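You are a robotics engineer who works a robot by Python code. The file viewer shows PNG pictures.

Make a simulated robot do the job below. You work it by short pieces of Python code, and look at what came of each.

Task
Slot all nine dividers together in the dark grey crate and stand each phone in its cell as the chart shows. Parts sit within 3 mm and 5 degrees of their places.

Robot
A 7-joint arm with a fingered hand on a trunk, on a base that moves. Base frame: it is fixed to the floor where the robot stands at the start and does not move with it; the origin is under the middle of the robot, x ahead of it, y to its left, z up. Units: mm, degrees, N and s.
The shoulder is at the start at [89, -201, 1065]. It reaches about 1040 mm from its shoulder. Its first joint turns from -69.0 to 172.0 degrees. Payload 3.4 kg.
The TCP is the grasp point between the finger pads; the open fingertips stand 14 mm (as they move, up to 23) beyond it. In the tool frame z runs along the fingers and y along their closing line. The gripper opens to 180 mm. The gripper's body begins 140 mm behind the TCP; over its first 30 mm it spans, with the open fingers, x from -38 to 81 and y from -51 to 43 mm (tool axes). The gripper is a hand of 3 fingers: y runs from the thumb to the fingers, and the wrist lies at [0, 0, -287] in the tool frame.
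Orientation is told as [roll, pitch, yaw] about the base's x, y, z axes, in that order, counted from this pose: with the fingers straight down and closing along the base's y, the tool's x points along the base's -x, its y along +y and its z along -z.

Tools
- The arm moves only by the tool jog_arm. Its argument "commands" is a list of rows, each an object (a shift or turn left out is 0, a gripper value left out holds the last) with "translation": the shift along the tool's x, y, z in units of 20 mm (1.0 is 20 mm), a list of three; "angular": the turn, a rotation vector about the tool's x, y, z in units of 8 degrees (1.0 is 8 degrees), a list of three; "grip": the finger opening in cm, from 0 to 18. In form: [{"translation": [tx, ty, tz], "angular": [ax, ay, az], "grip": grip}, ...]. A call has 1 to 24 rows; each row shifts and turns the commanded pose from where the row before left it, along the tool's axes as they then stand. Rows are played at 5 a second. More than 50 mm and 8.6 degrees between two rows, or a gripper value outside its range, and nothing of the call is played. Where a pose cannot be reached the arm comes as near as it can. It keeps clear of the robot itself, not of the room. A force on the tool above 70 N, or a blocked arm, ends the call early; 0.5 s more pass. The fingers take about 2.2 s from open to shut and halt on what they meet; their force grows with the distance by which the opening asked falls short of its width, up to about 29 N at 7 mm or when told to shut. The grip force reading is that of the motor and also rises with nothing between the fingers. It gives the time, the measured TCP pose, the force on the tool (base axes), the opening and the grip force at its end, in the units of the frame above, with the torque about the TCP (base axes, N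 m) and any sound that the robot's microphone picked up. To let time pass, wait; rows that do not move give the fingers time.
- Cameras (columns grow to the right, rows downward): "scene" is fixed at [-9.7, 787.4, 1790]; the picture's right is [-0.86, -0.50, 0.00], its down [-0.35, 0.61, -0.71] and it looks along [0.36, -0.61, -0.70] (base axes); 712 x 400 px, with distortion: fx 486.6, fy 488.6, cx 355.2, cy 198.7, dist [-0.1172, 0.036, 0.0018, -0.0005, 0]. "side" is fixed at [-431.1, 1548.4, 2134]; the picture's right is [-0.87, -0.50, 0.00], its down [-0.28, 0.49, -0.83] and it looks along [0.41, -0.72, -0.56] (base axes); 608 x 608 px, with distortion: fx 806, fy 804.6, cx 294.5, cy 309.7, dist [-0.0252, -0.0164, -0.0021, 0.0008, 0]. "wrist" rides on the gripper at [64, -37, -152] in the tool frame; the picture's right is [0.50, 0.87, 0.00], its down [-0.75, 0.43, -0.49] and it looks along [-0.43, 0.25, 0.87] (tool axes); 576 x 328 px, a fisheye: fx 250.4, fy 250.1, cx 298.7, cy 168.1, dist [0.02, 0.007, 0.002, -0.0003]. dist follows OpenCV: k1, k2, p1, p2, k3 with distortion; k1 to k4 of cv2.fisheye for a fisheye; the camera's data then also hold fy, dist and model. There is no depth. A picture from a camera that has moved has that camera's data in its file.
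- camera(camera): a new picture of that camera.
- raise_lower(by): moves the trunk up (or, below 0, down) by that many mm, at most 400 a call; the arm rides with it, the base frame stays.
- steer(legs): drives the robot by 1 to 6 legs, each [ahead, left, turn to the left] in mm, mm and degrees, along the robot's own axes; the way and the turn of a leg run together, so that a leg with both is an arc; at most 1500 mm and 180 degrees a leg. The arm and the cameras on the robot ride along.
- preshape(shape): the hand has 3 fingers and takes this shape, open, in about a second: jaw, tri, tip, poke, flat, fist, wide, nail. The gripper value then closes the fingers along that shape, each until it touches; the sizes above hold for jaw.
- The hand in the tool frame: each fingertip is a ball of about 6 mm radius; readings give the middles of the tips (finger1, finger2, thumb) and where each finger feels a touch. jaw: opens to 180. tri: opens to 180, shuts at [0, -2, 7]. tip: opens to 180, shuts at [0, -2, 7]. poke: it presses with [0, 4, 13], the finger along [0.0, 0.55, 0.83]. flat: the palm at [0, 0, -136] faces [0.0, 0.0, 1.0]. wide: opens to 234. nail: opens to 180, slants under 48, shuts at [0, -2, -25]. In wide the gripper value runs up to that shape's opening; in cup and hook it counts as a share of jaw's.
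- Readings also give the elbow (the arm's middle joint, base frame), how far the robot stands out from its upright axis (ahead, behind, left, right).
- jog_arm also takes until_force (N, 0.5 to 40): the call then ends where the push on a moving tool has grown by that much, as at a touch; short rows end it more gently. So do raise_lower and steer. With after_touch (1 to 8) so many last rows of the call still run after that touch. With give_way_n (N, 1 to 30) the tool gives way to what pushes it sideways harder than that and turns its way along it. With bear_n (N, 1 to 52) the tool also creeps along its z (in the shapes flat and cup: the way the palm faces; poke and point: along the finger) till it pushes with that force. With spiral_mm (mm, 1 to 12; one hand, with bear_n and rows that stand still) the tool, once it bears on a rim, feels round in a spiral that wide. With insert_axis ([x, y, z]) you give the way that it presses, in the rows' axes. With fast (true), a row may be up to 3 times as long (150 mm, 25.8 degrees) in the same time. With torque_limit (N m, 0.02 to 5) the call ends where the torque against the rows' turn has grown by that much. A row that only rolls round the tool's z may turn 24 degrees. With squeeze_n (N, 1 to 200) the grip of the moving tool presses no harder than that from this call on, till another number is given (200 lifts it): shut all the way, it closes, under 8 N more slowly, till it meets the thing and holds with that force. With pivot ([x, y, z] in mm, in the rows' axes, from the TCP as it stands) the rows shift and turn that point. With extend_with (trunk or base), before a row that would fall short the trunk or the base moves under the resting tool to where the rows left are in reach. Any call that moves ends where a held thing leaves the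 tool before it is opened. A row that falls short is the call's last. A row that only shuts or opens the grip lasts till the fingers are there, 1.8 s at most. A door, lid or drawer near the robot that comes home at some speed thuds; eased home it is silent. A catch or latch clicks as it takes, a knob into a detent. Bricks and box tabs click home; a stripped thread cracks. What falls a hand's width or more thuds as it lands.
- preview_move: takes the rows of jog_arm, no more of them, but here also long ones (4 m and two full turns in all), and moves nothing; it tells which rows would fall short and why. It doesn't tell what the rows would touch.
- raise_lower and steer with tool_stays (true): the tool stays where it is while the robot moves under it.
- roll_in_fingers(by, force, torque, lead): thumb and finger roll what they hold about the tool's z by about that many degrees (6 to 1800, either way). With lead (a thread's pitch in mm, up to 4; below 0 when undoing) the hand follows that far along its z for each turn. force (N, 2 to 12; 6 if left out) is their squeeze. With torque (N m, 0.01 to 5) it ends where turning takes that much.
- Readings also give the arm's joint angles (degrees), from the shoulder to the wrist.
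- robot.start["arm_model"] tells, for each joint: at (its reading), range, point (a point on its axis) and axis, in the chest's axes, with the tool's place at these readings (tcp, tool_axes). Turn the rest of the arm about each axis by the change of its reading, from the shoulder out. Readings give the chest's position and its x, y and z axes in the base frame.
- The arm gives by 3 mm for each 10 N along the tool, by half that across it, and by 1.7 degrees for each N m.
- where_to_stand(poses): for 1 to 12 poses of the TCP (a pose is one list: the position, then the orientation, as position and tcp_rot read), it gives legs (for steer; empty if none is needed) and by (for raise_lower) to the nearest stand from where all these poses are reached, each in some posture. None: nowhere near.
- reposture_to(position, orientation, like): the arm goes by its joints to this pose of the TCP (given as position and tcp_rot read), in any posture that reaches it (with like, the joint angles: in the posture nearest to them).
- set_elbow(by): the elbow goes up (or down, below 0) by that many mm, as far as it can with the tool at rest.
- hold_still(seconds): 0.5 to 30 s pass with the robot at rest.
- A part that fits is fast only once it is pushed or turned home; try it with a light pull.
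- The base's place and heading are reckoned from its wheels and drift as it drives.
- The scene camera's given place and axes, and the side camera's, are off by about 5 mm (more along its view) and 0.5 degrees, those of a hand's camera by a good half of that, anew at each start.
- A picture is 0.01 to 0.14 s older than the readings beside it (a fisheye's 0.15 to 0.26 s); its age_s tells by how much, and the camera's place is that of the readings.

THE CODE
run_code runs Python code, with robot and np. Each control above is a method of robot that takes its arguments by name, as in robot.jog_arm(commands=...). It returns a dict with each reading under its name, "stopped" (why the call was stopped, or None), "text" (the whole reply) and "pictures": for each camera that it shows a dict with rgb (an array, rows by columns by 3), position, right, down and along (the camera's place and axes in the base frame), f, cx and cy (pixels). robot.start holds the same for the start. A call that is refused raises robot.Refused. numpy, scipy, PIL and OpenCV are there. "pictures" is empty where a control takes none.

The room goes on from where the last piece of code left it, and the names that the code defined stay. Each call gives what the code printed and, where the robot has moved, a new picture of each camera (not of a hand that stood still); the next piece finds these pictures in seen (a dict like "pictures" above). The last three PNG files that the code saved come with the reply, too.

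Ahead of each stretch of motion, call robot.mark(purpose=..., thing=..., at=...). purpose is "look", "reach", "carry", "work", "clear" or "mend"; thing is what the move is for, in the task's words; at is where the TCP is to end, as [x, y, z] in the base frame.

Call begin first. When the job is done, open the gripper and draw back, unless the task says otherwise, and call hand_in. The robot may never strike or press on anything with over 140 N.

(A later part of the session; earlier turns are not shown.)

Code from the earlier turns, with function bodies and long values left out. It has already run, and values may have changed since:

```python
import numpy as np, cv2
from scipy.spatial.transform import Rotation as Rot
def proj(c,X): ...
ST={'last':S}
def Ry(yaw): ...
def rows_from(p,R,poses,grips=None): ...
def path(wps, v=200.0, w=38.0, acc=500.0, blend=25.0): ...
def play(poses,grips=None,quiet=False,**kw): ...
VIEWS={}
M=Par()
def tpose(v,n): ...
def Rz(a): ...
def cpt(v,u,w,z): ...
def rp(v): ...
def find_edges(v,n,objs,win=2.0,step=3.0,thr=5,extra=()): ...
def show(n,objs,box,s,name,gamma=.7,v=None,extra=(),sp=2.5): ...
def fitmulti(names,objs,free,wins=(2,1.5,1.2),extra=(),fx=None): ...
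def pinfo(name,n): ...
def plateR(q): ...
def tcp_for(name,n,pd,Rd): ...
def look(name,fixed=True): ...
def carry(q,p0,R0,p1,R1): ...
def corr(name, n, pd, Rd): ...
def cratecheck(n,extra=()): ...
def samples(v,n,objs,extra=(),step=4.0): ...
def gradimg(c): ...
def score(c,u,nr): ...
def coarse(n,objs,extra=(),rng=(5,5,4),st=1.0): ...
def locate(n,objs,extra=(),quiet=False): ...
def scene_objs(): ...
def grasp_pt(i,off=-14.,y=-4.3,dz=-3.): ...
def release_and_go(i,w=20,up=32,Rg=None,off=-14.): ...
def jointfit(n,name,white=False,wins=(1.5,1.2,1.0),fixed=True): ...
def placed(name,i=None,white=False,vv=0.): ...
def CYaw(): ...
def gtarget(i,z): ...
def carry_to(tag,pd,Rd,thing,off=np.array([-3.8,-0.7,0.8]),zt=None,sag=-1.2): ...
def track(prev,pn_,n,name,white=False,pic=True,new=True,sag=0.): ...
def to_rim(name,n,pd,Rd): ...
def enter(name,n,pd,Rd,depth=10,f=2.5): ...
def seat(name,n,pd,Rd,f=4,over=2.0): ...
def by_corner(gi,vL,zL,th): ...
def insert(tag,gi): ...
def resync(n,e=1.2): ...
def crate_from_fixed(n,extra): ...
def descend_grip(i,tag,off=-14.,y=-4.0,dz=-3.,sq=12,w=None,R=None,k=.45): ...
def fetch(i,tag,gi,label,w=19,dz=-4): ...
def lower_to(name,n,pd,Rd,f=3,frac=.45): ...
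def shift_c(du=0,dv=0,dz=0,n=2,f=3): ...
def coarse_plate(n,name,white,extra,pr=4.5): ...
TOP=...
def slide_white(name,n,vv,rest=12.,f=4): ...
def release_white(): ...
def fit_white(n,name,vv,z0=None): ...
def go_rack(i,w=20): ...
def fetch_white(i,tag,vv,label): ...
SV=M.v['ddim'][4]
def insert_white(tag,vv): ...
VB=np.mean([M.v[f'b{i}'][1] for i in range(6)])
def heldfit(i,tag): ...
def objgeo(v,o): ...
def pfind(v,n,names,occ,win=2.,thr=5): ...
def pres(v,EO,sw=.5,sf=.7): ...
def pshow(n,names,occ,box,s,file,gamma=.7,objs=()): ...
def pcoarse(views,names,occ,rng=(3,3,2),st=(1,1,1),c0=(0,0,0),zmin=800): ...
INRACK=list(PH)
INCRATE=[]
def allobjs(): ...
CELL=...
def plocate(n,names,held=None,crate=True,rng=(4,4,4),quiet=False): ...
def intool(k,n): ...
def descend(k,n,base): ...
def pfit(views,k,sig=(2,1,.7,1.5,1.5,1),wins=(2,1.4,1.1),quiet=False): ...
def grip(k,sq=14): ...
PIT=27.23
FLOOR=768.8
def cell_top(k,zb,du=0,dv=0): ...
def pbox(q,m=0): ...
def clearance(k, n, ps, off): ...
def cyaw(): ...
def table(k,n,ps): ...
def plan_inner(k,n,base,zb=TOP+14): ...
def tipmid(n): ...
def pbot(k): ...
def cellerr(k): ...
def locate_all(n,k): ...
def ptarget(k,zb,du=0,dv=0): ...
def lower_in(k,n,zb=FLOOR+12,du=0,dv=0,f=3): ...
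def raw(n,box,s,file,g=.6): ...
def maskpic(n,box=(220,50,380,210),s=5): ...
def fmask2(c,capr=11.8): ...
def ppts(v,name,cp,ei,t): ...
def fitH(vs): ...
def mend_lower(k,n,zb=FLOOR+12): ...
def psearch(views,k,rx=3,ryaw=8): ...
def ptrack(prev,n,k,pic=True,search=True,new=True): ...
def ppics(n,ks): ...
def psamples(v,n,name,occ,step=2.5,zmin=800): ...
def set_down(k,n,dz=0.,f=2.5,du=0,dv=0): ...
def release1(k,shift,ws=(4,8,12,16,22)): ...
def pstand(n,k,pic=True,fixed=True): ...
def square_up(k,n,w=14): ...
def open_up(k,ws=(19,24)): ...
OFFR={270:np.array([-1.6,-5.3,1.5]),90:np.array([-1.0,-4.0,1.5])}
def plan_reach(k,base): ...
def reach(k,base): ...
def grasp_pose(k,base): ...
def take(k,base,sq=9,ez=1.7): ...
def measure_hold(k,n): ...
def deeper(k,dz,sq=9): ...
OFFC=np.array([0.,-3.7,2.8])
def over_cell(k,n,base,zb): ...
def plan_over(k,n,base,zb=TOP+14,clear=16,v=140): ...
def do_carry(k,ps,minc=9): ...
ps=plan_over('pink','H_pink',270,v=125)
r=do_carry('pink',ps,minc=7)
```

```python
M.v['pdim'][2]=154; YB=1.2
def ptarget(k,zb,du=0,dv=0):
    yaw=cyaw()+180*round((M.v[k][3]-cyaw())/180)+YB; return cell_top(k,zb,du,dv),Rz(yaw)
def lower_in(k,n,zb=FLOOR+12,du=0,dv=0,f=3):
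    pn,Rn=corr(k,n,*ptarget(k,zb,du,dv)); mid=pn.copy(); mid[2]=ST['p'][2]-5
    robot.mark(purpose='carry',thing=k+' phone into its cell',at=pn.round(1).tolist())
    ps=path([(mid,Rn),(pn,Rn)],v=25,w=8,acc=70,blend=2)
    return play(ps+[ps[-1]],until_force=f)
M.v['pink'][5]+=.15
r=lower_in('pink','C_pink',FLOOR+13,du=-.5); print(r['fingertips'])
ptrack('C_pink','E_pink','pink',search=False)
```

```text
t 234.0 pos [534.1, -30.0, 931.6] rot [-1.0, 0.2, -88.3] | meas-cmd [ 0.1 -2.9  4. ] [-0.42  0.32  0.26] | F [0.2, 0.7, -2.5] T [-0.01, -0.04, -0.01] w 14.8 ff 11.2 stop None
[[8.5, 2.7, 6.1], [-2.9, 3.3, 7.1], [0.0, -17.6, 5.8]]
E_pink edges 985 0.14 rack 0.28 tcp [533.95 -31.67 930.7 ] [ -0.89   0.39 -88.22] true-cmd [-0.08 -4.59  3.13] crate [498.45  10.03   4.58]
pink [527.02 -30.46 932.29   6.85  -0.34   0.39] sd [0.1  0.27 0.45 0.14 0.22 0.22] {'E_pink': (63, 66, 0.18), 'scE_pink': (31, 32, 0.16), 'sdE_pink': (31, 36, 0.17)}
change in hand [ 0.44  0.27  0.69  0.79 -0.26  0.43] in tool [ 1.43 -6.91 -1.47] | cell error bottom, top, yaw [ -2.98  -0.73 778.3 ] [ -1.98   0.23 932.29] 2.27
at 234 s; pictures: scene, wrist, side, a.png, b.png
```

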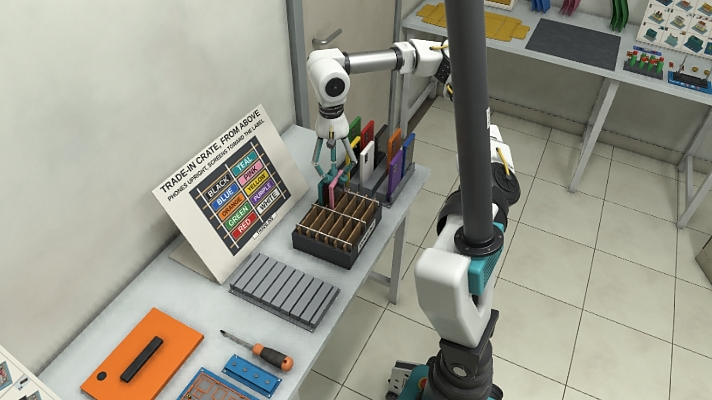

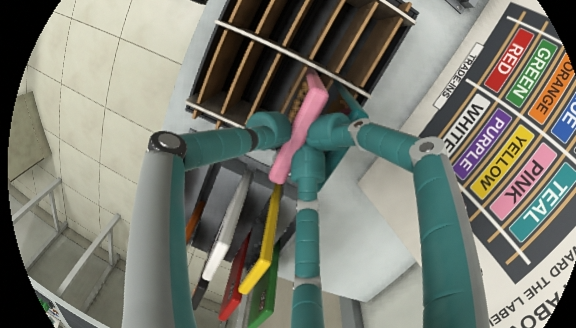

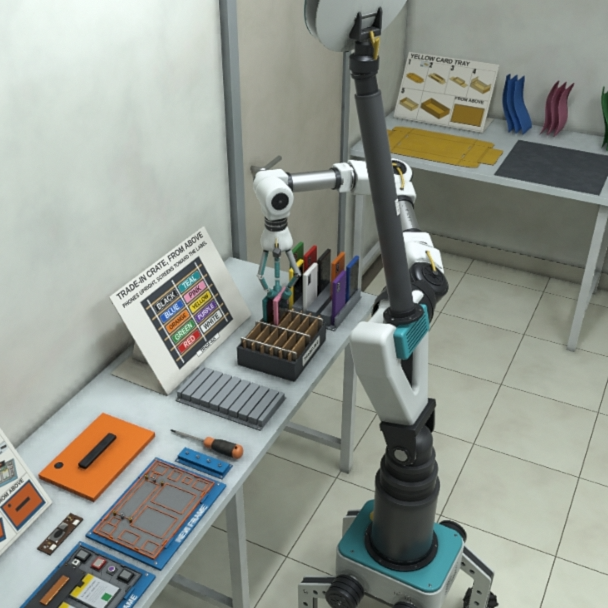

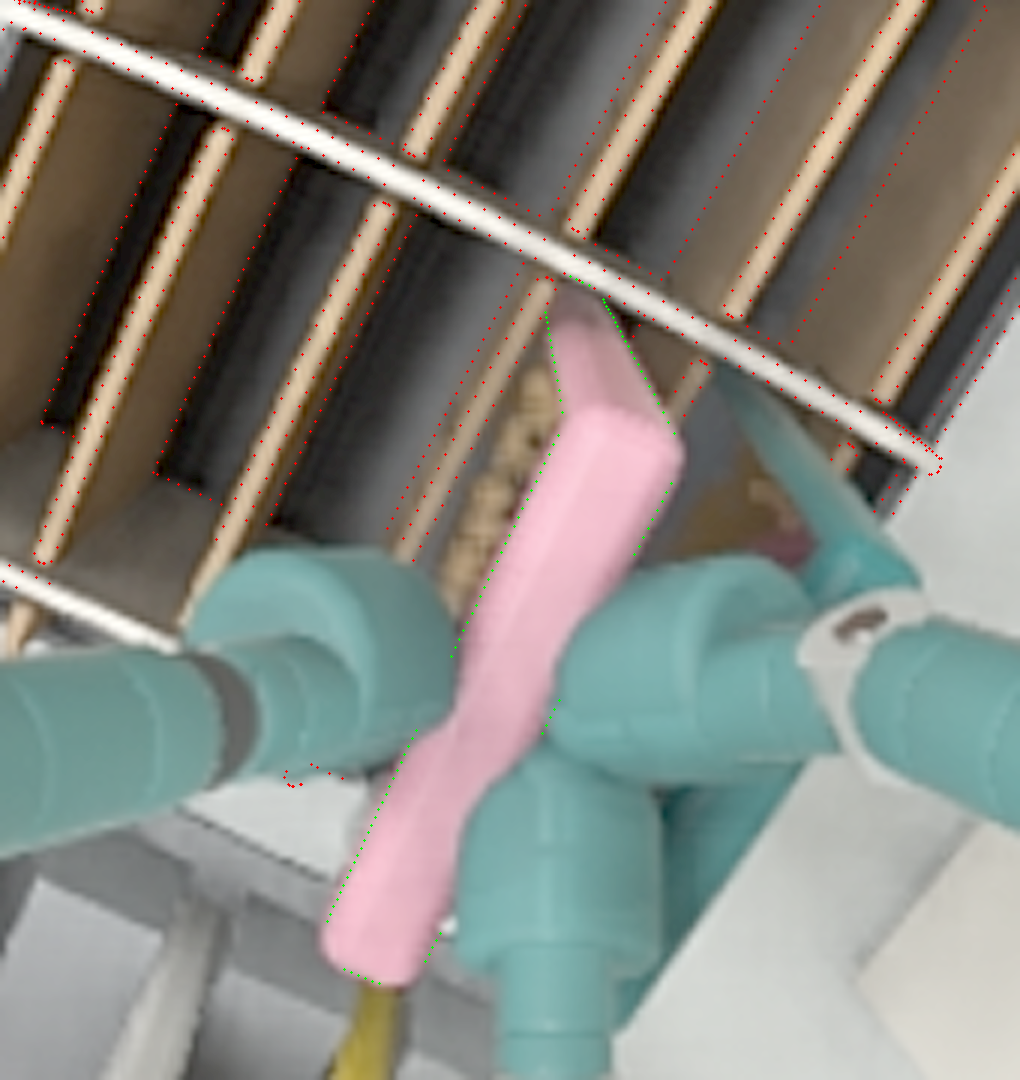

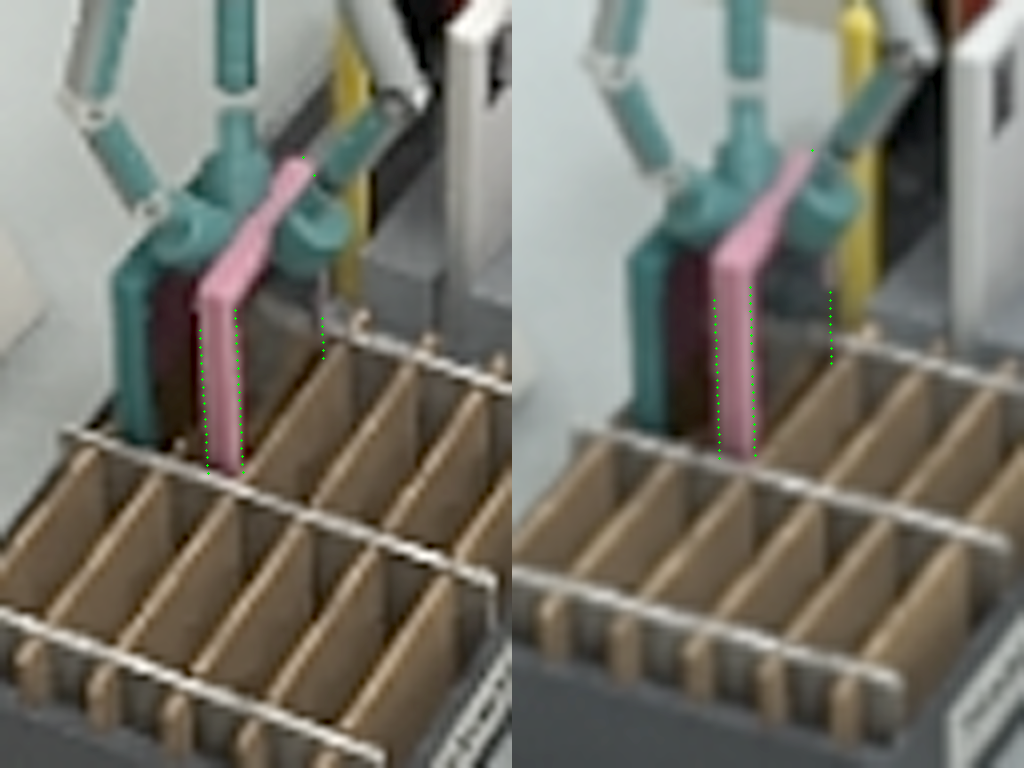

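```python
def set_down(k,n,du=0,dv=0,dz=-.5,f=2.5,wb=.7,dyaw=0):
    b,t,y=cellerr(k); e=wb*b[:2]+(1-wb)*t[:2]-[du,dv]
    if np.abs(e).max()<.9: e*=0
    pn=ST['p']-Rz(cyaw())@np.r_[e,0]; pn[2]=ST['p'][2]-(b[2]-FLOOR-dz); Rn=Rz(dyaw)@ST['R']
    if dyaw: off=M.v[k][:3]-tpose(M.v,n)[0]; pn+=off-Rz(dyaw)@off
    mid=pn.copy(); mid[2]=ST['p'][2]-3; print('shift',-e.round(1),'down',(ST['p'][2]-pn[2]).round(1))
    robot.mark(purpose='carry',thing=k+' phone onto the floor of its cell',at=pn.round(1).tolist())
    ps=path([(mid,Rn),(pn,Rn)],v=10,w=4,acc=30,blend=1)
    r=play(ps+[ps[-1]]*2,until_force=f)
    ptrack(n,'F_'+k,k,search=False)
    if r['stopped']: resync('F_'+k,3.0)
    return r
r=set_down('pink','E_pink',du=-.7,dz=0)
```

```text
shift [2.  0.4] down 9.5
t 235.9 pos [538.2, -28.5, 921.9] rot [-1.0, 0.2, -88.3] | meas-cmd [ 2.2 -2.   3.8] [-0.42  0.32  0.26] | F [-0.1, 0.2, -0.8] T [0.05, -0.05, 0.02] w 14.8 ff 10.8 stop None
F_pink edges 1001 0.14 rack 0.24 tcp [537.27 -31.22 921.2 ] [ -0.91   0.39 -88.25] true-cmd [ 1.3  -4.75  3.14] crate [498.44  10.02   4.56]
pink [530.3  -29.8  922.96   6.76  -0.74   0.09] sd [0.1  0.26 0.45 0.14 0.32 0.3 ] {'F_pink': (60, 65, 0.16), 'scF_pink': (29, 31, 0.19), 'sdF_pink': (27, 32, 0.22)}
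change in hand [-0.04  0.21  0.16 -0.06 -0.39 -0.31] in tool [ 1.64 -6.95 -1.63] | cell error bottom, top, yaw [  1.2   -1.37 768.97] [  1.37   0.63 922.96] 2.2
at 236 s; pictures: scene, wrist, side, a.png, b.png
```

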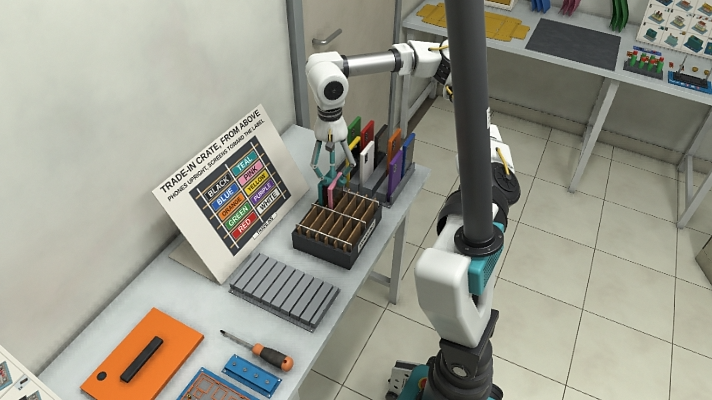

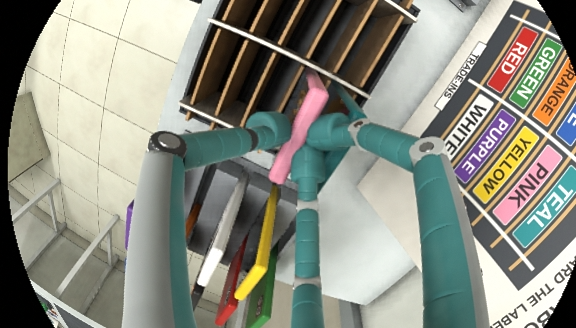

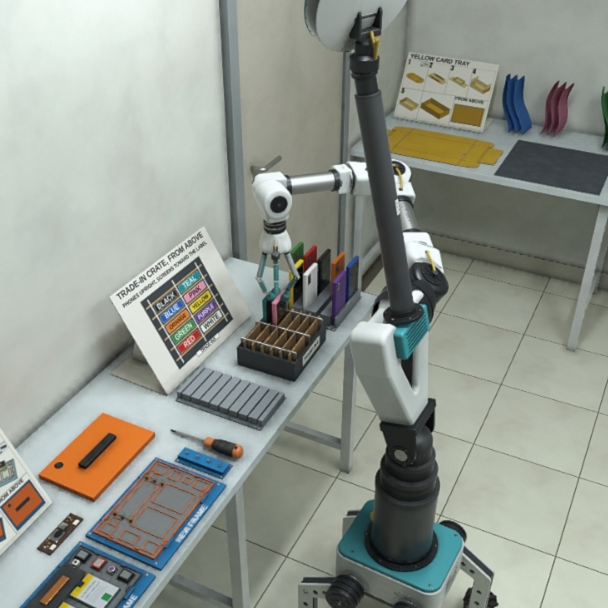

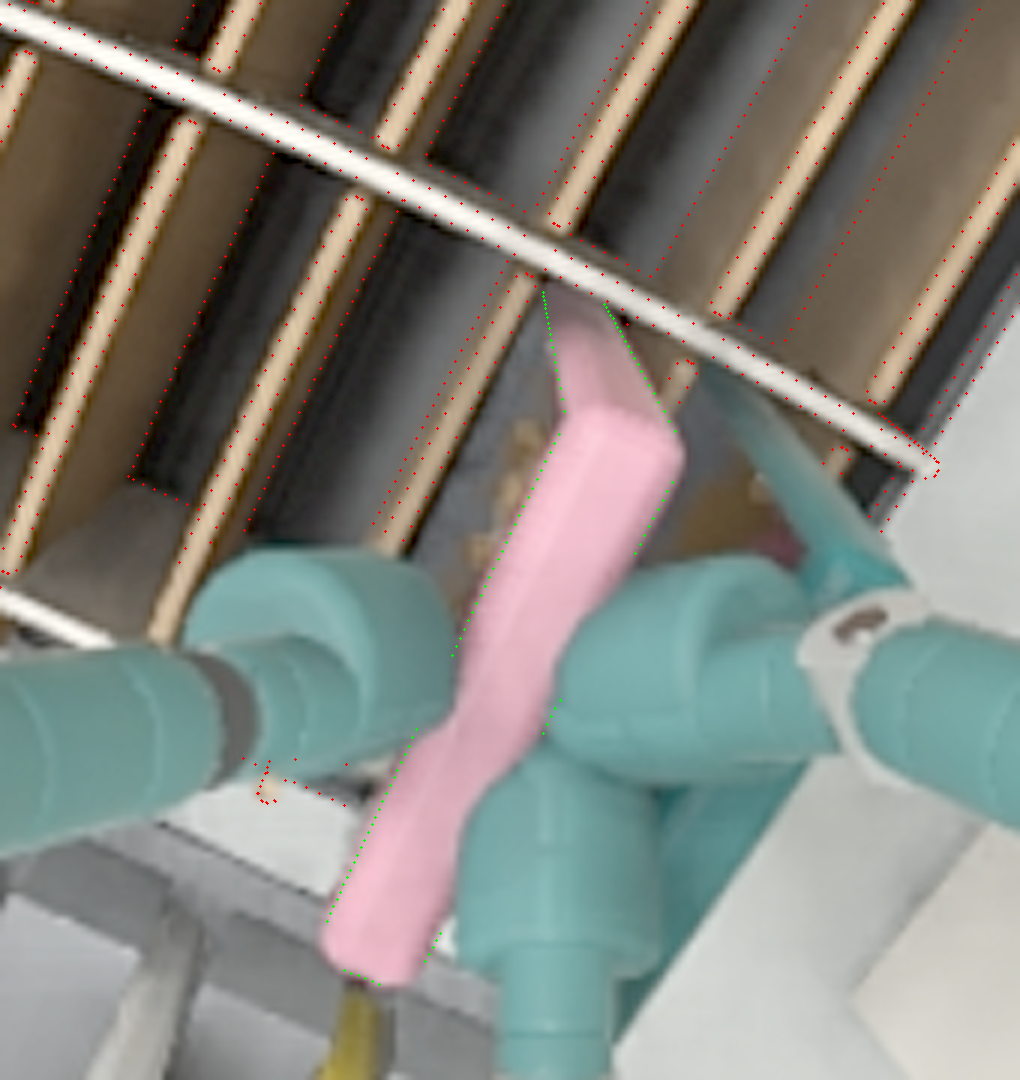

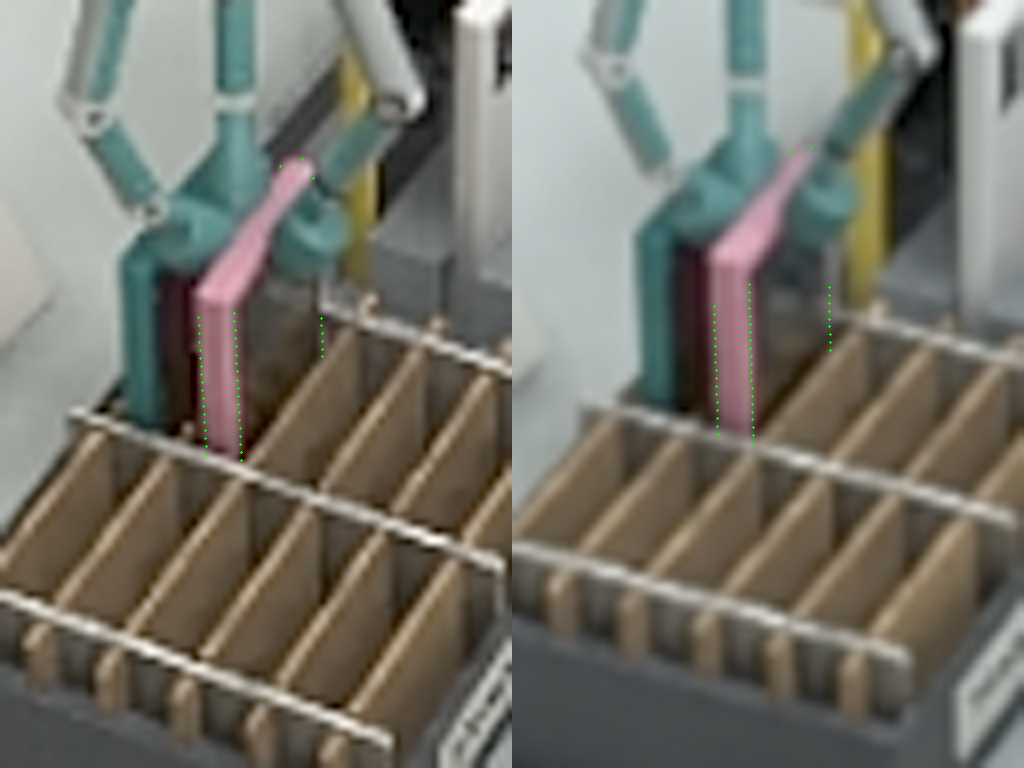

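```python
def release(k,w=23):
    p,R=ST['p'].copy(),ST['R']
    robot.mark(purpose='clear',thing=k+' phone',at=(p+[0,0,26]).round(1).tolist())
    r=play([(p+[0,0,z],R) for z in(.1,.2,.3,1.5,5,11,19,25,26)],[w]*9); print(r['fingertips'],r.get('touch')); INCRATE.append(k); return r
def check(n,ks,pic=True,new=True,k0=None):
    if new: look(n)
    for k in ks: b=pbot(k); M.v[k][:3]=[b[0],b[1],922.6] if abs(M.v[k][4:]).max()>0 else M.v[k][:3]; M.v[k][4:]=0
    locate_all(n,None); vs=[n,'sc'+n,'sd'+n]
    for k in ks:
        if k==k0: psearch(vs,k,rx=4,ryaw=5)
        pfit(vs,k,sig=(1.5,1.5,.7,2,.05,.3),wins=(1.5,1.2,1.0),quiet=k!=k0); print(k,'cell error bottom, top, yaw',*cellerr(k))
        M.v[k][4:]=0
    if pic: ppics(n,ks[::-1])
r=release('pink'); check('R_pink',INCRATE,k0='pink')
```

```text
t 238.9 pos [536.0, -28.2, 947.7] rot [-1.0, 0.2, -88.3] | meas-cmd [ 0.  -1.7  3.6] [-0.42  0.32  0.26] | F [0.1, -0.3, -0.2] T [-0.02, 0.03, -0.03] w 25.1 ff 0.0 stop None
[[15.2, 9.8, 6.8], [-15.0, 9.1, 6.9], [-1.0, -18.1, 6.8]] None
R_pink edges 1023 0.14 rack 0.25 tcp [535.63 -31.55 946.44] [ -0.97   0.4  -88.23] true-cmd [-0.35 -5.08  2.37] crate [498.5   10.02   4.59]
teal cell error bottom, top, yaw [ -0.35   0.11 768.99] [ -0.61   0.11 922.99] -4.44
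top search [-2.8  1.   0.  -3.   0.   0. ]
pink [527.66 -31.2  922.76   3.96  -0.     0.08] sd [0.1  0.24 0.51 0.16 0.05 0.18] {'R_pink': (70, 72, 0.17), 'scR_pink': (37, 46, 0.19), 'sdR_pink': (42, 52, 0.09)}
pink cell error bottom, top, yaw [ -1.69  -0.56 768.76] [ -1.47  -0.56 922.76] -0.63
at 239 s; pictures: scene, wrist, side, a.png, b.png
```

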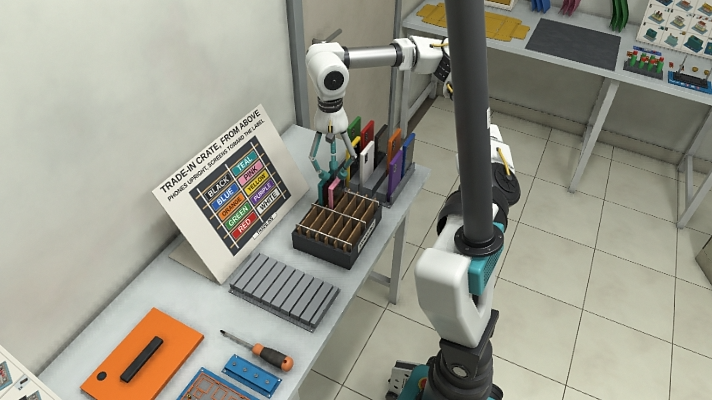

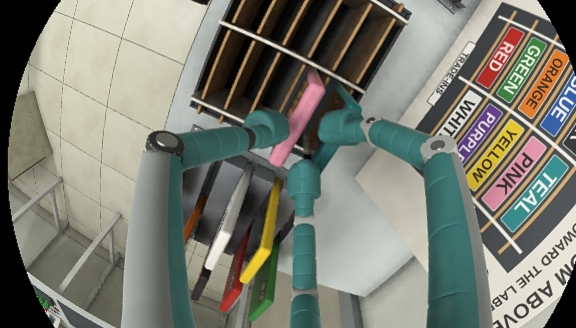

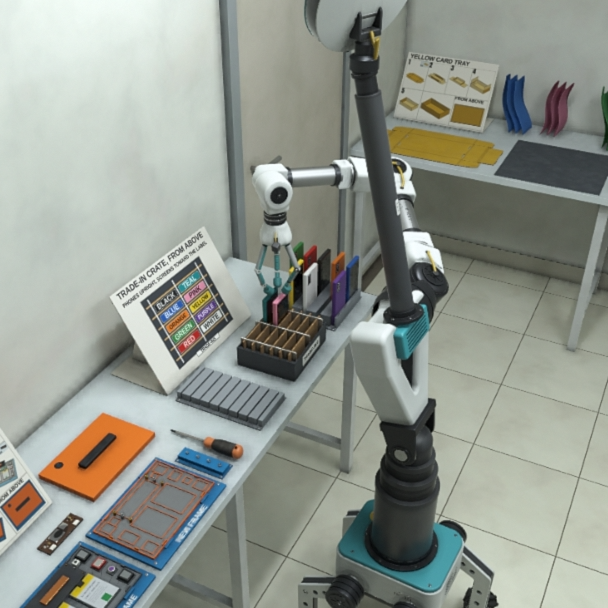

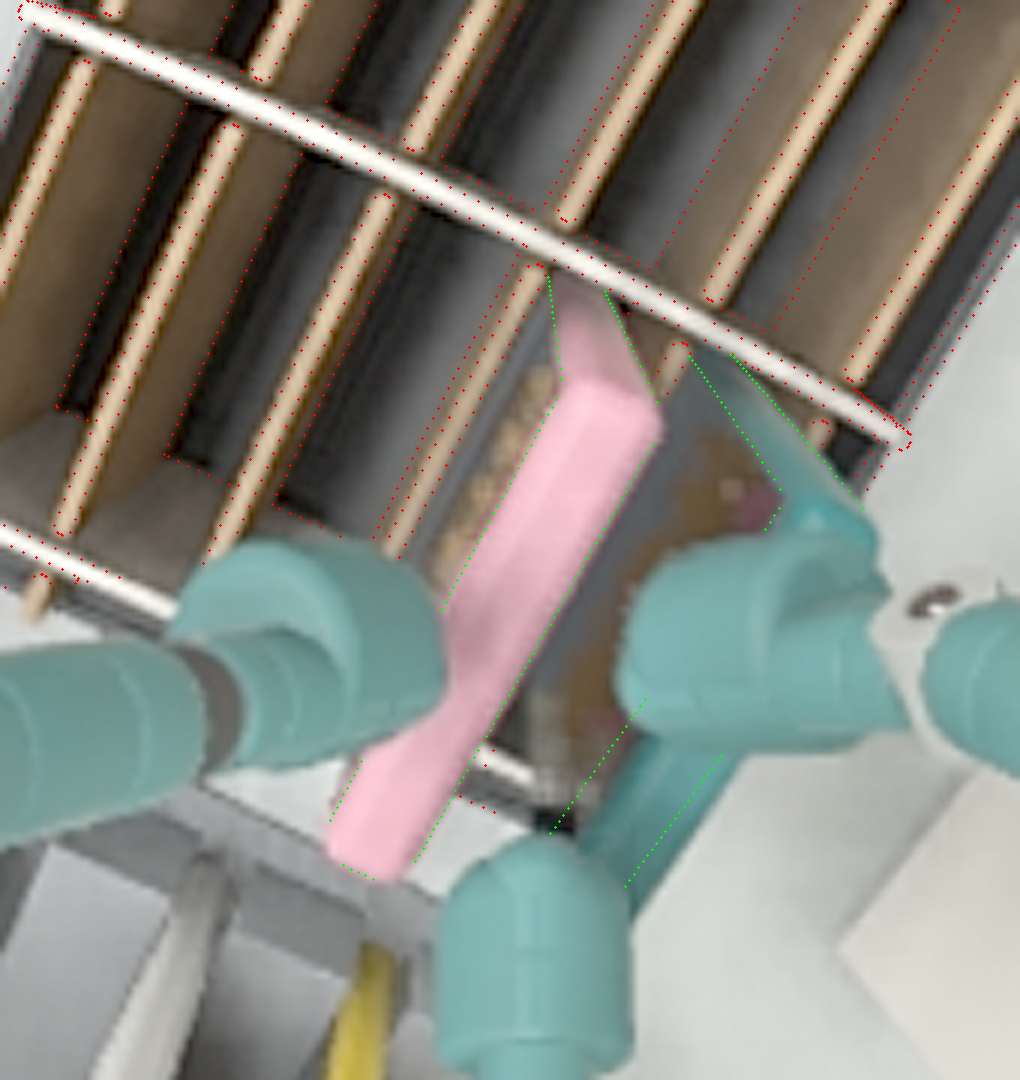

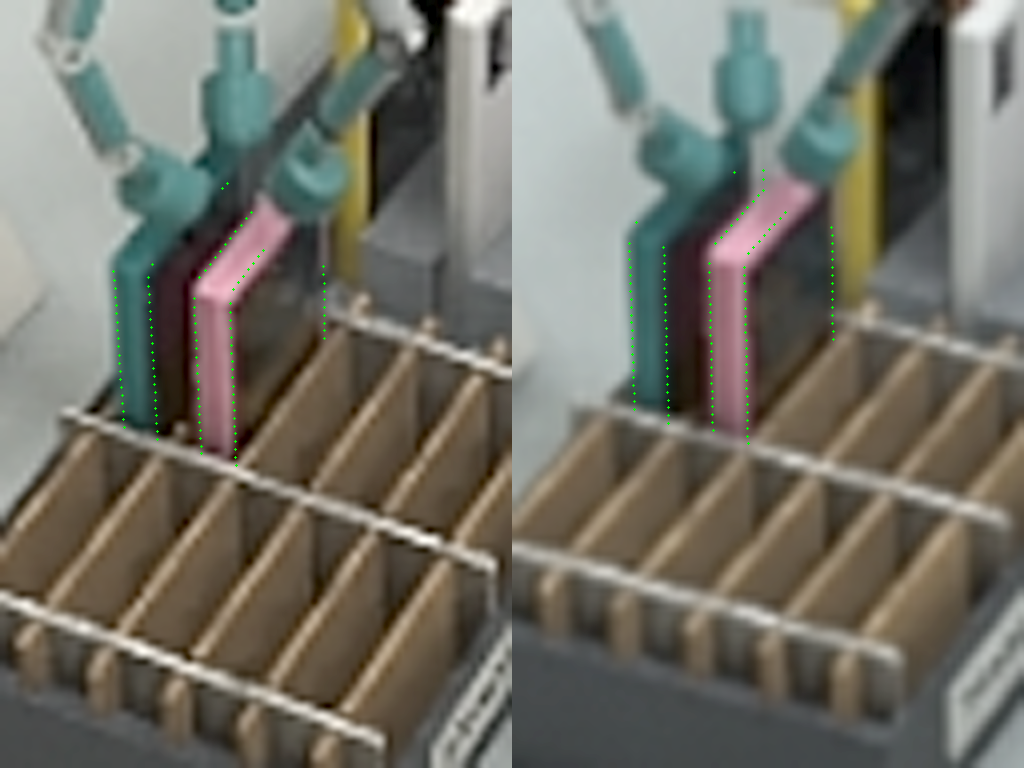

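```python
def usearch(views,k,ru=5,rv_=3,ry=6):
    # upright phone: search u, v and yaw round its cell's middle
    i,j=CELL[k]; q0=np.r_[cpt(M.v,i*PIT,VB+j*SV/2,922.7),cyaw()+180*round((M.v[k][3]-cyaw())/180),0,0]; M.v[k]=q0.copy(); S=[]
    for n in views:
        ei,ts,X,u,nr,cam=psamples(M.v,n,k,allobjs(),step=2 if 'fixed' not in VIEWS[n] else 1.5); m=X[:,2]>870 if len(ei) else []
        if np.sum(m): S.append((VIEWS[n],(X[m]-q0[:3])@plateR(q0),nr[m],cam))
    best=[]
    for dq in [np.r_[Rz(cyaw())@[a,b,0],c_,0,0] for a in np.arange(-ru,ru+.1,.625) for b in np.arange(-rv_,rv_+.1,1.5) for c_ in np.arange(-ry,ry+.1,1.2)]:
        q=q0+dq; best.append((sum(score(c,proj(cam,L@plateR(q).T+q[:3]),nr)*len(L) for c,L,nr,cam in S),tuple(q)))
    M.v[k]=np.array(max(best)[1])
def check(n,ks,pic=True,new=True,extra=()):
    if new: look(n)
    locate_all(n,None); vs=[n,'sc'+n,'sd'+n]+list(extra)
    for k in ks:
        usearch(vs,k); pfit(vs,k,sig=(1.5,1.5,.4,2,.05,.15),wins=(1.3,1.1,1.0),quiet=True); b,t,y=cellerr(k); print(k,'middle off by',((b+t)/2)[:2].round(1),'yaw',y,'top z',t[2],'sd',M.sd[k][[0,1,3]].round(2))
        M.v[k][:2]=(pbot(k)[:2]+M.v[k][:2])/2; M.v[k][4:]=0
    if pic: ppics(n,ks[::-1])
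check('R_pink',INCRATE,new=False)
qt=M.v['teal'].copy(); qp=M.v['pink'].copy()
for n_ in['scA_pink','scH_pink']:
    M.v['pink']=np.array([619.56,-196.95,920.06,2.73,0,0]); vs_=[n_,'sd'+n_[2:]]; usearch(vs_,'teal'); pfit(vs_,'teal',sig=(1.5,1.5,.4,2,.05,.15),wins=(1.3,1.1,1.0),quiet=True); print('before pink',*cellerr('teal'))
M.v['teal']=qt; M.v['pink']=qp
```

```text
R_pink edges 1027 0.14 rack 0.25 tcp [535.63 -31.56 946.43] [ -0.97   0.41 -88.23] true-cmd [-0.34 -5.09  2.37] crate [498.5   10.02   4.59]
teal middle off by [ 2.5 -0.4] yaw -1.49 top z 922.71 sd [0.16 0.19 0.42]
pink middle off by [-1.5 -0.6] yaw -0.62 top z 922.75 sd [0.08 0.21 0.15]
before pink [  1.49   2.35 768.77] [  1.5    2.36 922.77] -0.16
before pink [  1.57   2.2  768.78] [  1.58   2.2  922.78] -0.18
at 239 s; pictures: a.png, b.png
```

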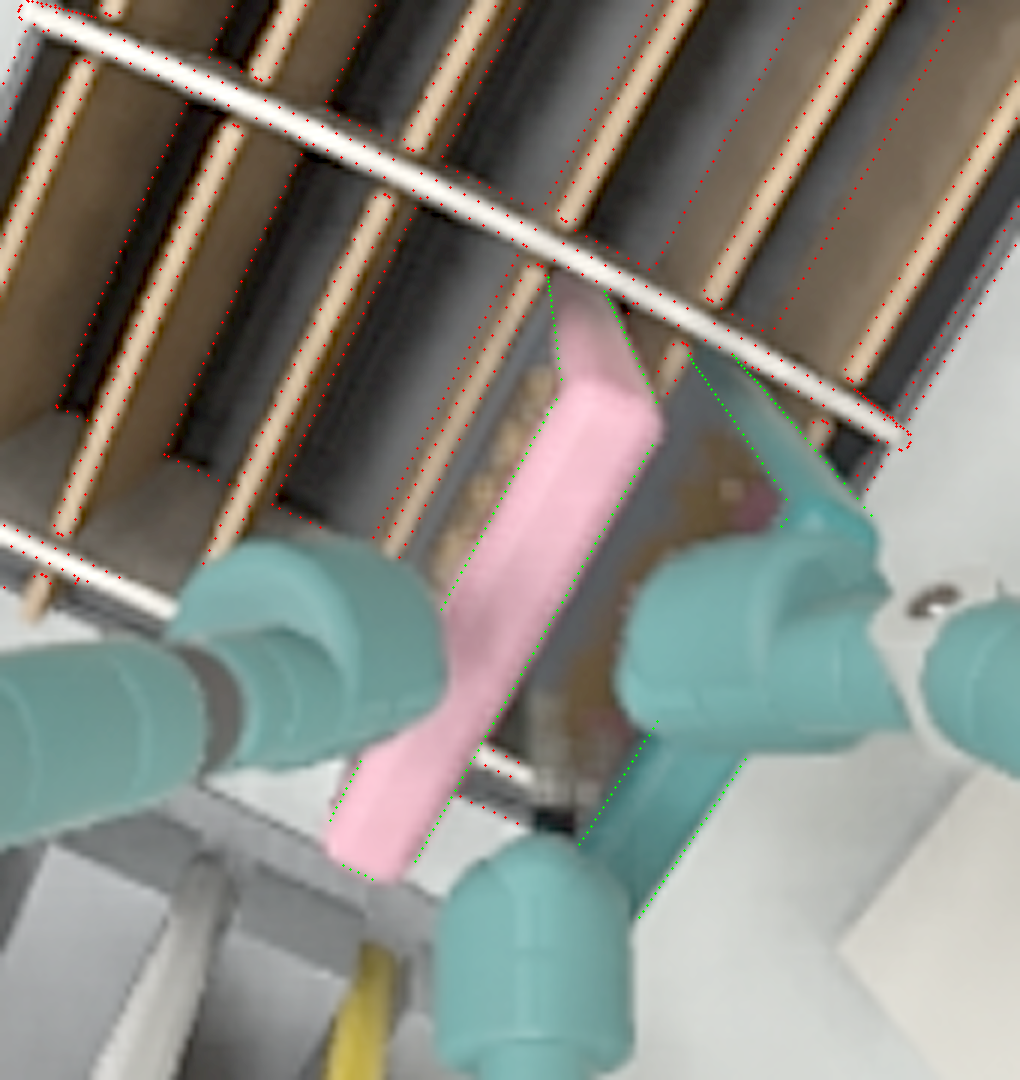

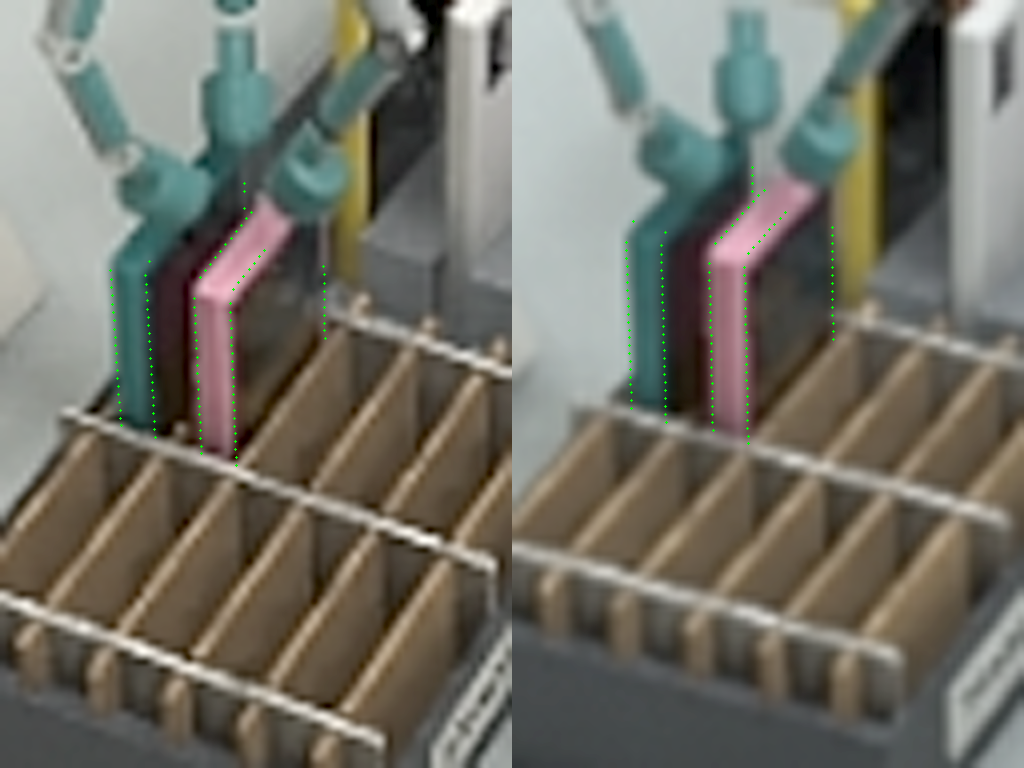

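```python
def plan_reach(k,base):
    pg,Rg=grasp_pose(k,base); o=OFFR[base].copy(); o[0]+=(pg[0]-485)*.022; ph=pg-o+[0,0,21]; s=ST['p']; b=ph+[0,0,12]
    a=s+[0,0,max(3,948-s[2])]; mid=(a+b)/2+[0,0,12]
    Rm=Rot.from_matrix([ST['R'],Rg]).mean().as_matrix()
    return path([(a,ST['R']),(mid,Rm),(b,Rg),(ph,Rg)],v=170,acc=220,blend=12),pg
def reach(k,base):
    ps,pg=plan_reach(k,base); gs=[34 if p[2]>936 else None for p,R in ps]
    t=robot.preview_move(commands=rows_from(ST['p'],ST['R'],ps[:24]))['text']; assert 'every row is in reach' in t,t
    robot.mark(purpose='reach',thing=k+' phone',at=pg.round(1).tolist())
    r=play(ps+[ps[-1]],gs+[34]); n='A_'+k
    look(n); plocate(n,INRACK,crate=len(INRACK)<5); print(k,'in tool',intool(k,n),r['joint angles'])
    pshow(n,INRACK+INCRATE,allobjs(),(130,0,470,300),3,'a.png'); return r
DEPTH=7.0
def take(k,base,sq=11):
    n='A_'+k; p,R=tpose(M.v,n); c=VIEWS[n]; pg,Rg=grasp_pose(k,base); pn=pg+(c['cp']-p); pn[2]+=1.5; Rn=ST['R']
    d=(pn-ST['p'])@Rn
    if abs(d[1])<.7 and abs(d[0])<1.3: pn[:2]=ST['p'][:2]
    mid=pn.copy(); mid[2]=ST['p'][2]-7
    robot.mark(purpose='reach',thing=k+' phone',at=pg.round(1).tolist())
    ps=path([(mid,Rn),(pn,Rn)],v=25,acc=100,blend=2); r=play(ps,until_force=3)
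    if r['stopped']: return r
    r=play([(pn,Rn)]*3,[0]*3,squeeze_n=sq); print(r['fingertips'],r.get('touch'))
    measure_hold(k,'H_'+k); return r
def fixedcheck(n,ks):
    for k in ks:
        q=M.v[k].copy(); vs=['sc'+n,'sd'+n]; pfit(vs,k,sig=(1.5,.4,.3,.7,.05,.1),wins=(1.8,1.3,1.0),quiet=True); b,t,y=cellerr(k); print(k,'fixed cams: top off by',t[:2].round(1),'yaw',y); M.v[k]=q
r=reach('yellow',270); fixedcheck('A_yellow',INCRATE)
```

```text
t 241.3 pos [579.8, -197.3, 941.9] rot [-0.6, 0.0, -87.2] | meas-cmd [ 1.5 -3.6  2.4] [-0.03  0.6   0.03] | F [-0.3, 0.0, 0.2] T [0.02, 0.0, 0.01] w 35.5 ff 0.1 stop None
{'purple': (118, 122, 0.14), 'white': (51, 54, 0.23), 'yellow': (85, 87, 0.29), 'blue': (53, 57, 0.24), 'orange': (24, 25, 0.33), 'black': (45, 45, 0.08), 'red': (51, 51, 0.11), 'green': (40, 41, 0.19)} crate None
A_yellow tcp [ 580.53 -199.54  943.94] [ -0.52   0.05 -87.27] true-cmd [ 2.22 -5.83  4.48] [ 0.02  0.52 -0.04] true-meas [ 0.73 -2.24  2.04]
yellow in tool [ 0.59 -6.71 24.04] [132.8, 67.4, -104.6, 93.4, -78.1, 103.0, -156.7]
teal fixed cams: top off by [ 2.7 -0.3] yaw -1.41
pink fixed cams: top off by [-1.7 -0.5] yaw -1.07
at 241 s; pictures: scene, wrist, side, a.png
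```

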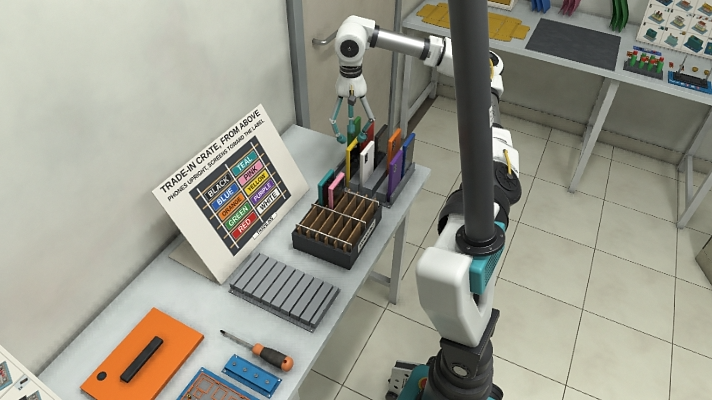

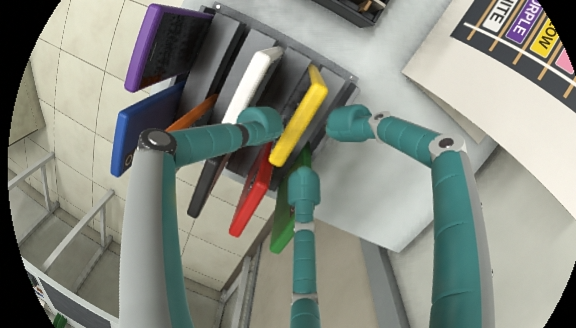

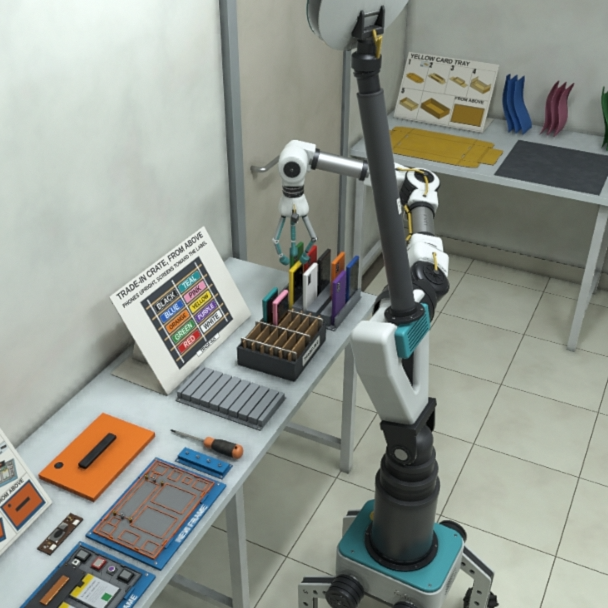

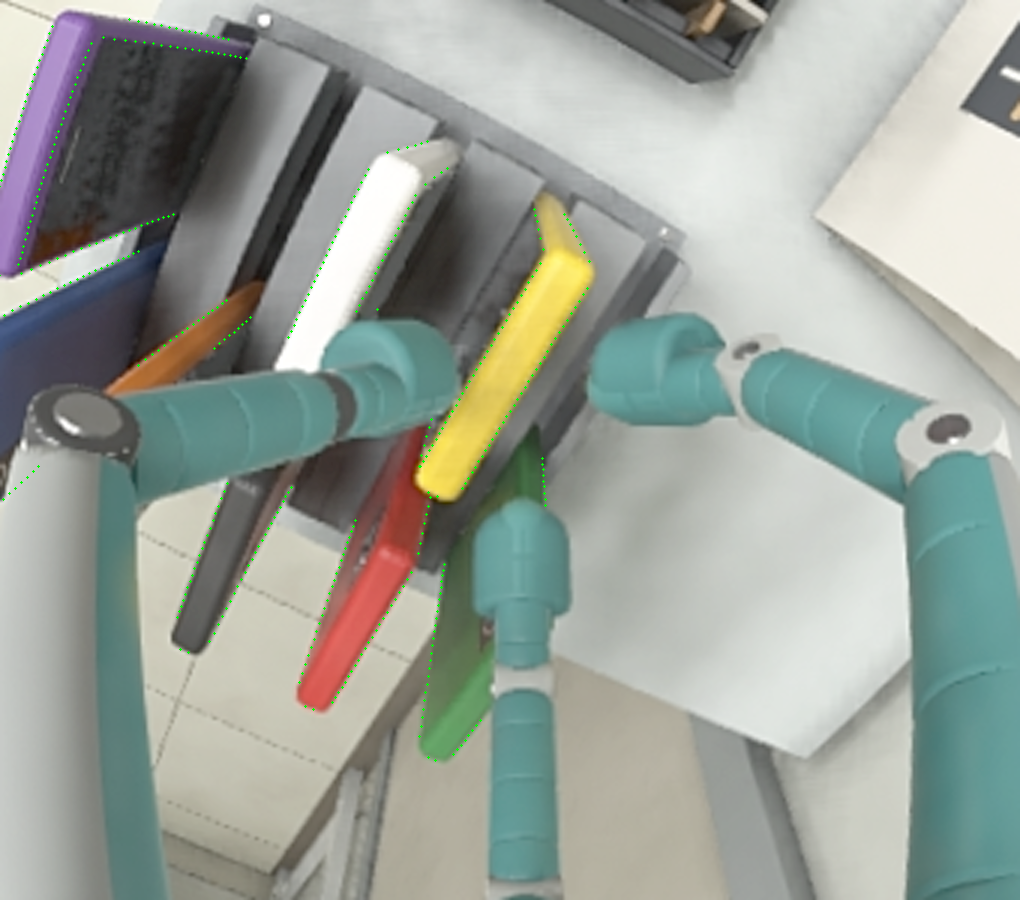

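```python
YG=6.2
r=take('yellow',270)
```

```text
t 243.0 pos [579.7, -194.4, 920.4] rot [-0.6, -0.1, -87.3] | meas-cmd [ 2.1 -1.3  3.4] [-0.13  0.59 -0.07] | F [-0.2, -0.5, -0.7] T [-0.03, 0.02, 0.0] w 35.5 ff 0.1 stop None
t 245.1 pos [580.1, -194.3, 920.5] rot [-0.6, -0.1, -87.3] | meas-cmd [ 2.5 -1.2  3.5] [-0.13  0.59 -0.07] | F [0.7, 0.5, -0.3] T [0.01, -0.01, -0.03] w 14.7 ff 10.7 stop None
[[5.7, 4.0, 5.8], [-3.4, 4.2, 6.1], [0.0, -16.9, 6.7]] [[3.8, 2.4, 6.3], [-0.7, 1.1, 6.1], [0.3, -13.6, 6.0]]
{'purple': (139, 140, 0.13), 'white': (54, 58, 0.19), 'blue': (69, 69, 0.21), 'orange': (33, 37, 0.49), 'black': (32, 32, 0.14), 'red': (56, 56, 0.14), 'green': (36, 37, 0.14)} crate None
H_yellow tcp [ 579.34 -197.52  919.75] [ -0.52  -0.06 -87.22] true-cmd [ 1.78 -4.38  2.77] [-0.09  0.52  0.02] true-meas [-0.76 -3.22 -0.75]
top search [-0.8  0.   0.   1.   0.   0. ]
yellow [ 572.4  -198.1   920.37    3.6    -0.3    -0.7 ] sd [0.08 0.24 0.33 0.13 0.29 0.23] {'H_yellow': (71, 72, 0.25), 'scH_yellow': (38, 42, 0.08), 'sdH_yellow': (41, 47, 0.34)}
in tool [-0.25 -6.96 -0.56]
at 245 s; pictures: scene, wrist, side, a.png
```

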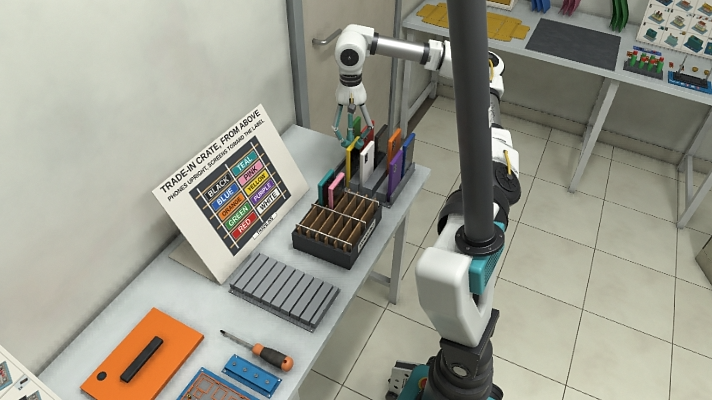

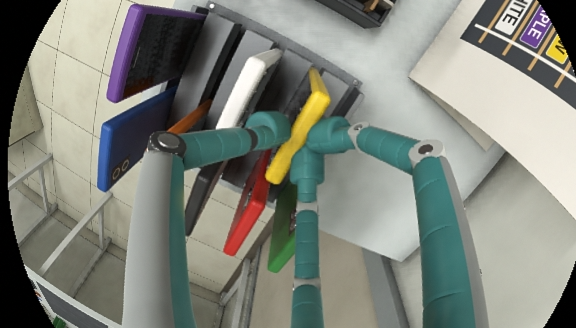

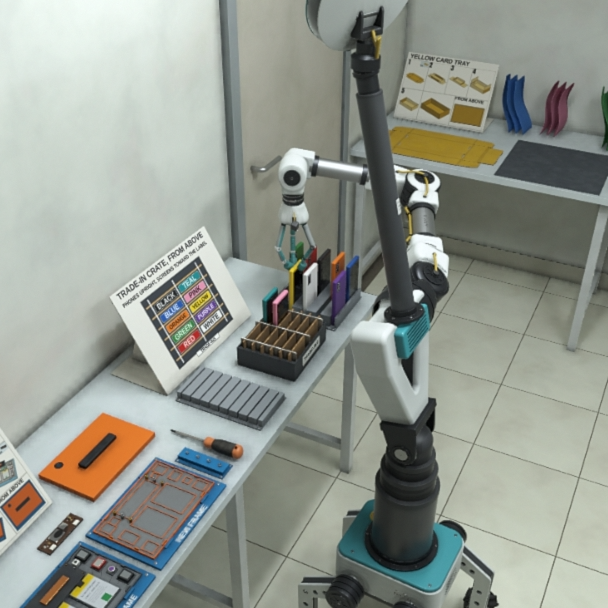

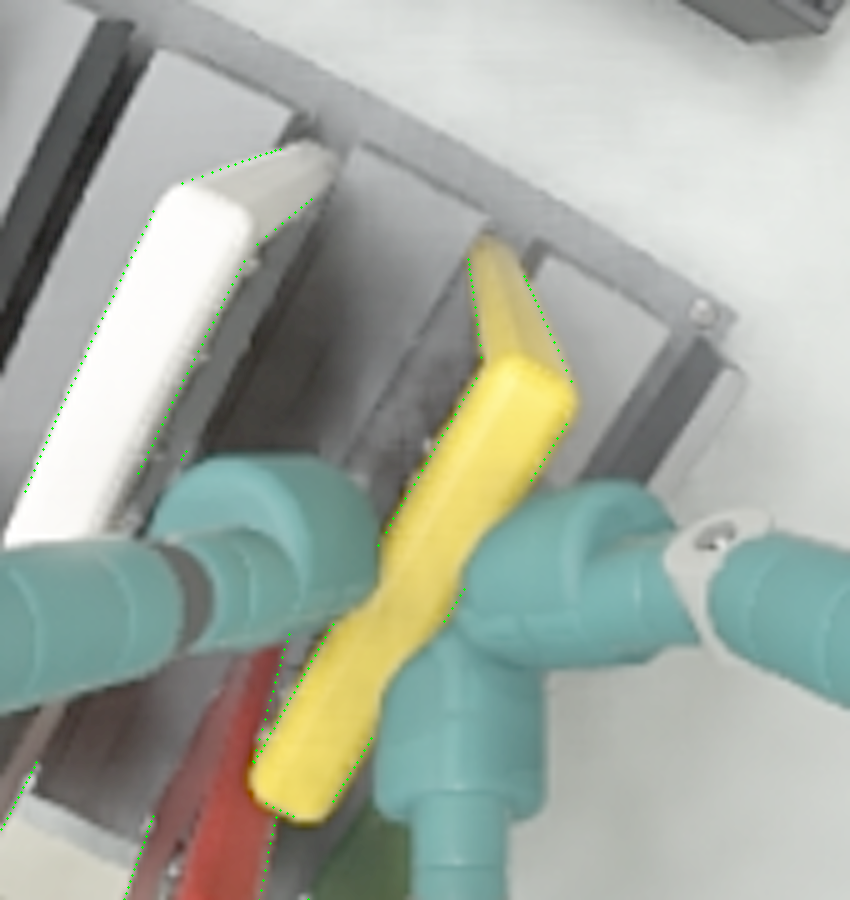

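```python
YB=2.3; OFFC=np.array([.5,-4.5,3.5])
def over_cell(k,n,base,zb):
    R1=Ry(cyaw()+base-2.0); it=intool(k,n)+[.7,0,-.5]; it[1]=-7.2; sg=1 if base==270 else -1
    return cell_top(k,zb,du=-1.0*sg)-R1@it-OFFC,R1
def plan_over(k,n,base,zb=TOP+12,v=125):
    p1,R1=over_cell(k,n,base,zb); s=ST['p']; R_=ST['R']; zt=s[2]+154+18
    a=np.r_[s[:2],zt-6]; b=np.r_[p1[:2],zt-6]; L=np.linalg.norm(b-a); d=(b-a)/L
    Rq=lambda f:Rot.from_matrix([R_,R1]).mean([1-f,f]).as_matrix()
    return path([(s+[0,0,40],R_),(a,R_),(a+d*25+[0,0,10],Rq(.1)),(b-d*25+[0,0,10],Rq(.9)),(b,R1),(p1,R1)],v=v,acc=170,blend=12)
M.v['yellow'][5]+=.3
ps=plan_over('yellow','H_yellow',270); r=do_carry('yellow',ps,minc=7)
```

```text
rows 21 clearance [10.5 11.3]
t 249.8 pos [507.2, -30.5, 1013.6] rot [-0.1, -0.4, -87.2] | meas-cmd [-0.5 -2.1  3.6] [-0.4   0.08  0.21] | F [0.8, -0.7, -2.7] T [0.0, -0.01, -0.02] w 14.5 ff 11.1 stop None
[[5.0, 4.1, 4.9], [-2.6, 4.1, 7.3], [0.1, -16.9, 6.6]] [None, [-0.5, 1.1, 6.1], [-0.7, -12.8, 5.7]] [143.0, 53.9, -104.6, 107.0, -63.0, 101.2, -130.0]
C_yellow edges 919 0.12 rack 0.31 tcp [ 508.91  -33.85 1014.16] [ -0.16  -0.24 -87.11] true-cmd [ 1.26 -5.44  4.13] crate [498.5   10.06   4.64]
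top search [0. 0. 0. 0. 0. 0.]
yellow [ 501.79  -34.28 1015.03    3.74   -0.12   -0.81] sd [0.1  0.24 0.44 0.13 0.19 0.15] {'C_yellow': (70, 72, 0.18), 'scC_yellow': (67, 87, 0.3), 'sdC_yellow': (62, 89, 0.13)}
change in hand [-0.18  0.17  0.29  0.04  0.36 -0.06] in tool [-0.07 -7.14 -0.85] | cell error bottom, top, yaw [  1.87  -1.95 861.04] [  -0.31   -1.59 1015.03] -0.9
at 250 s; pictures: scene, wrist, side, a.png, b.png
```

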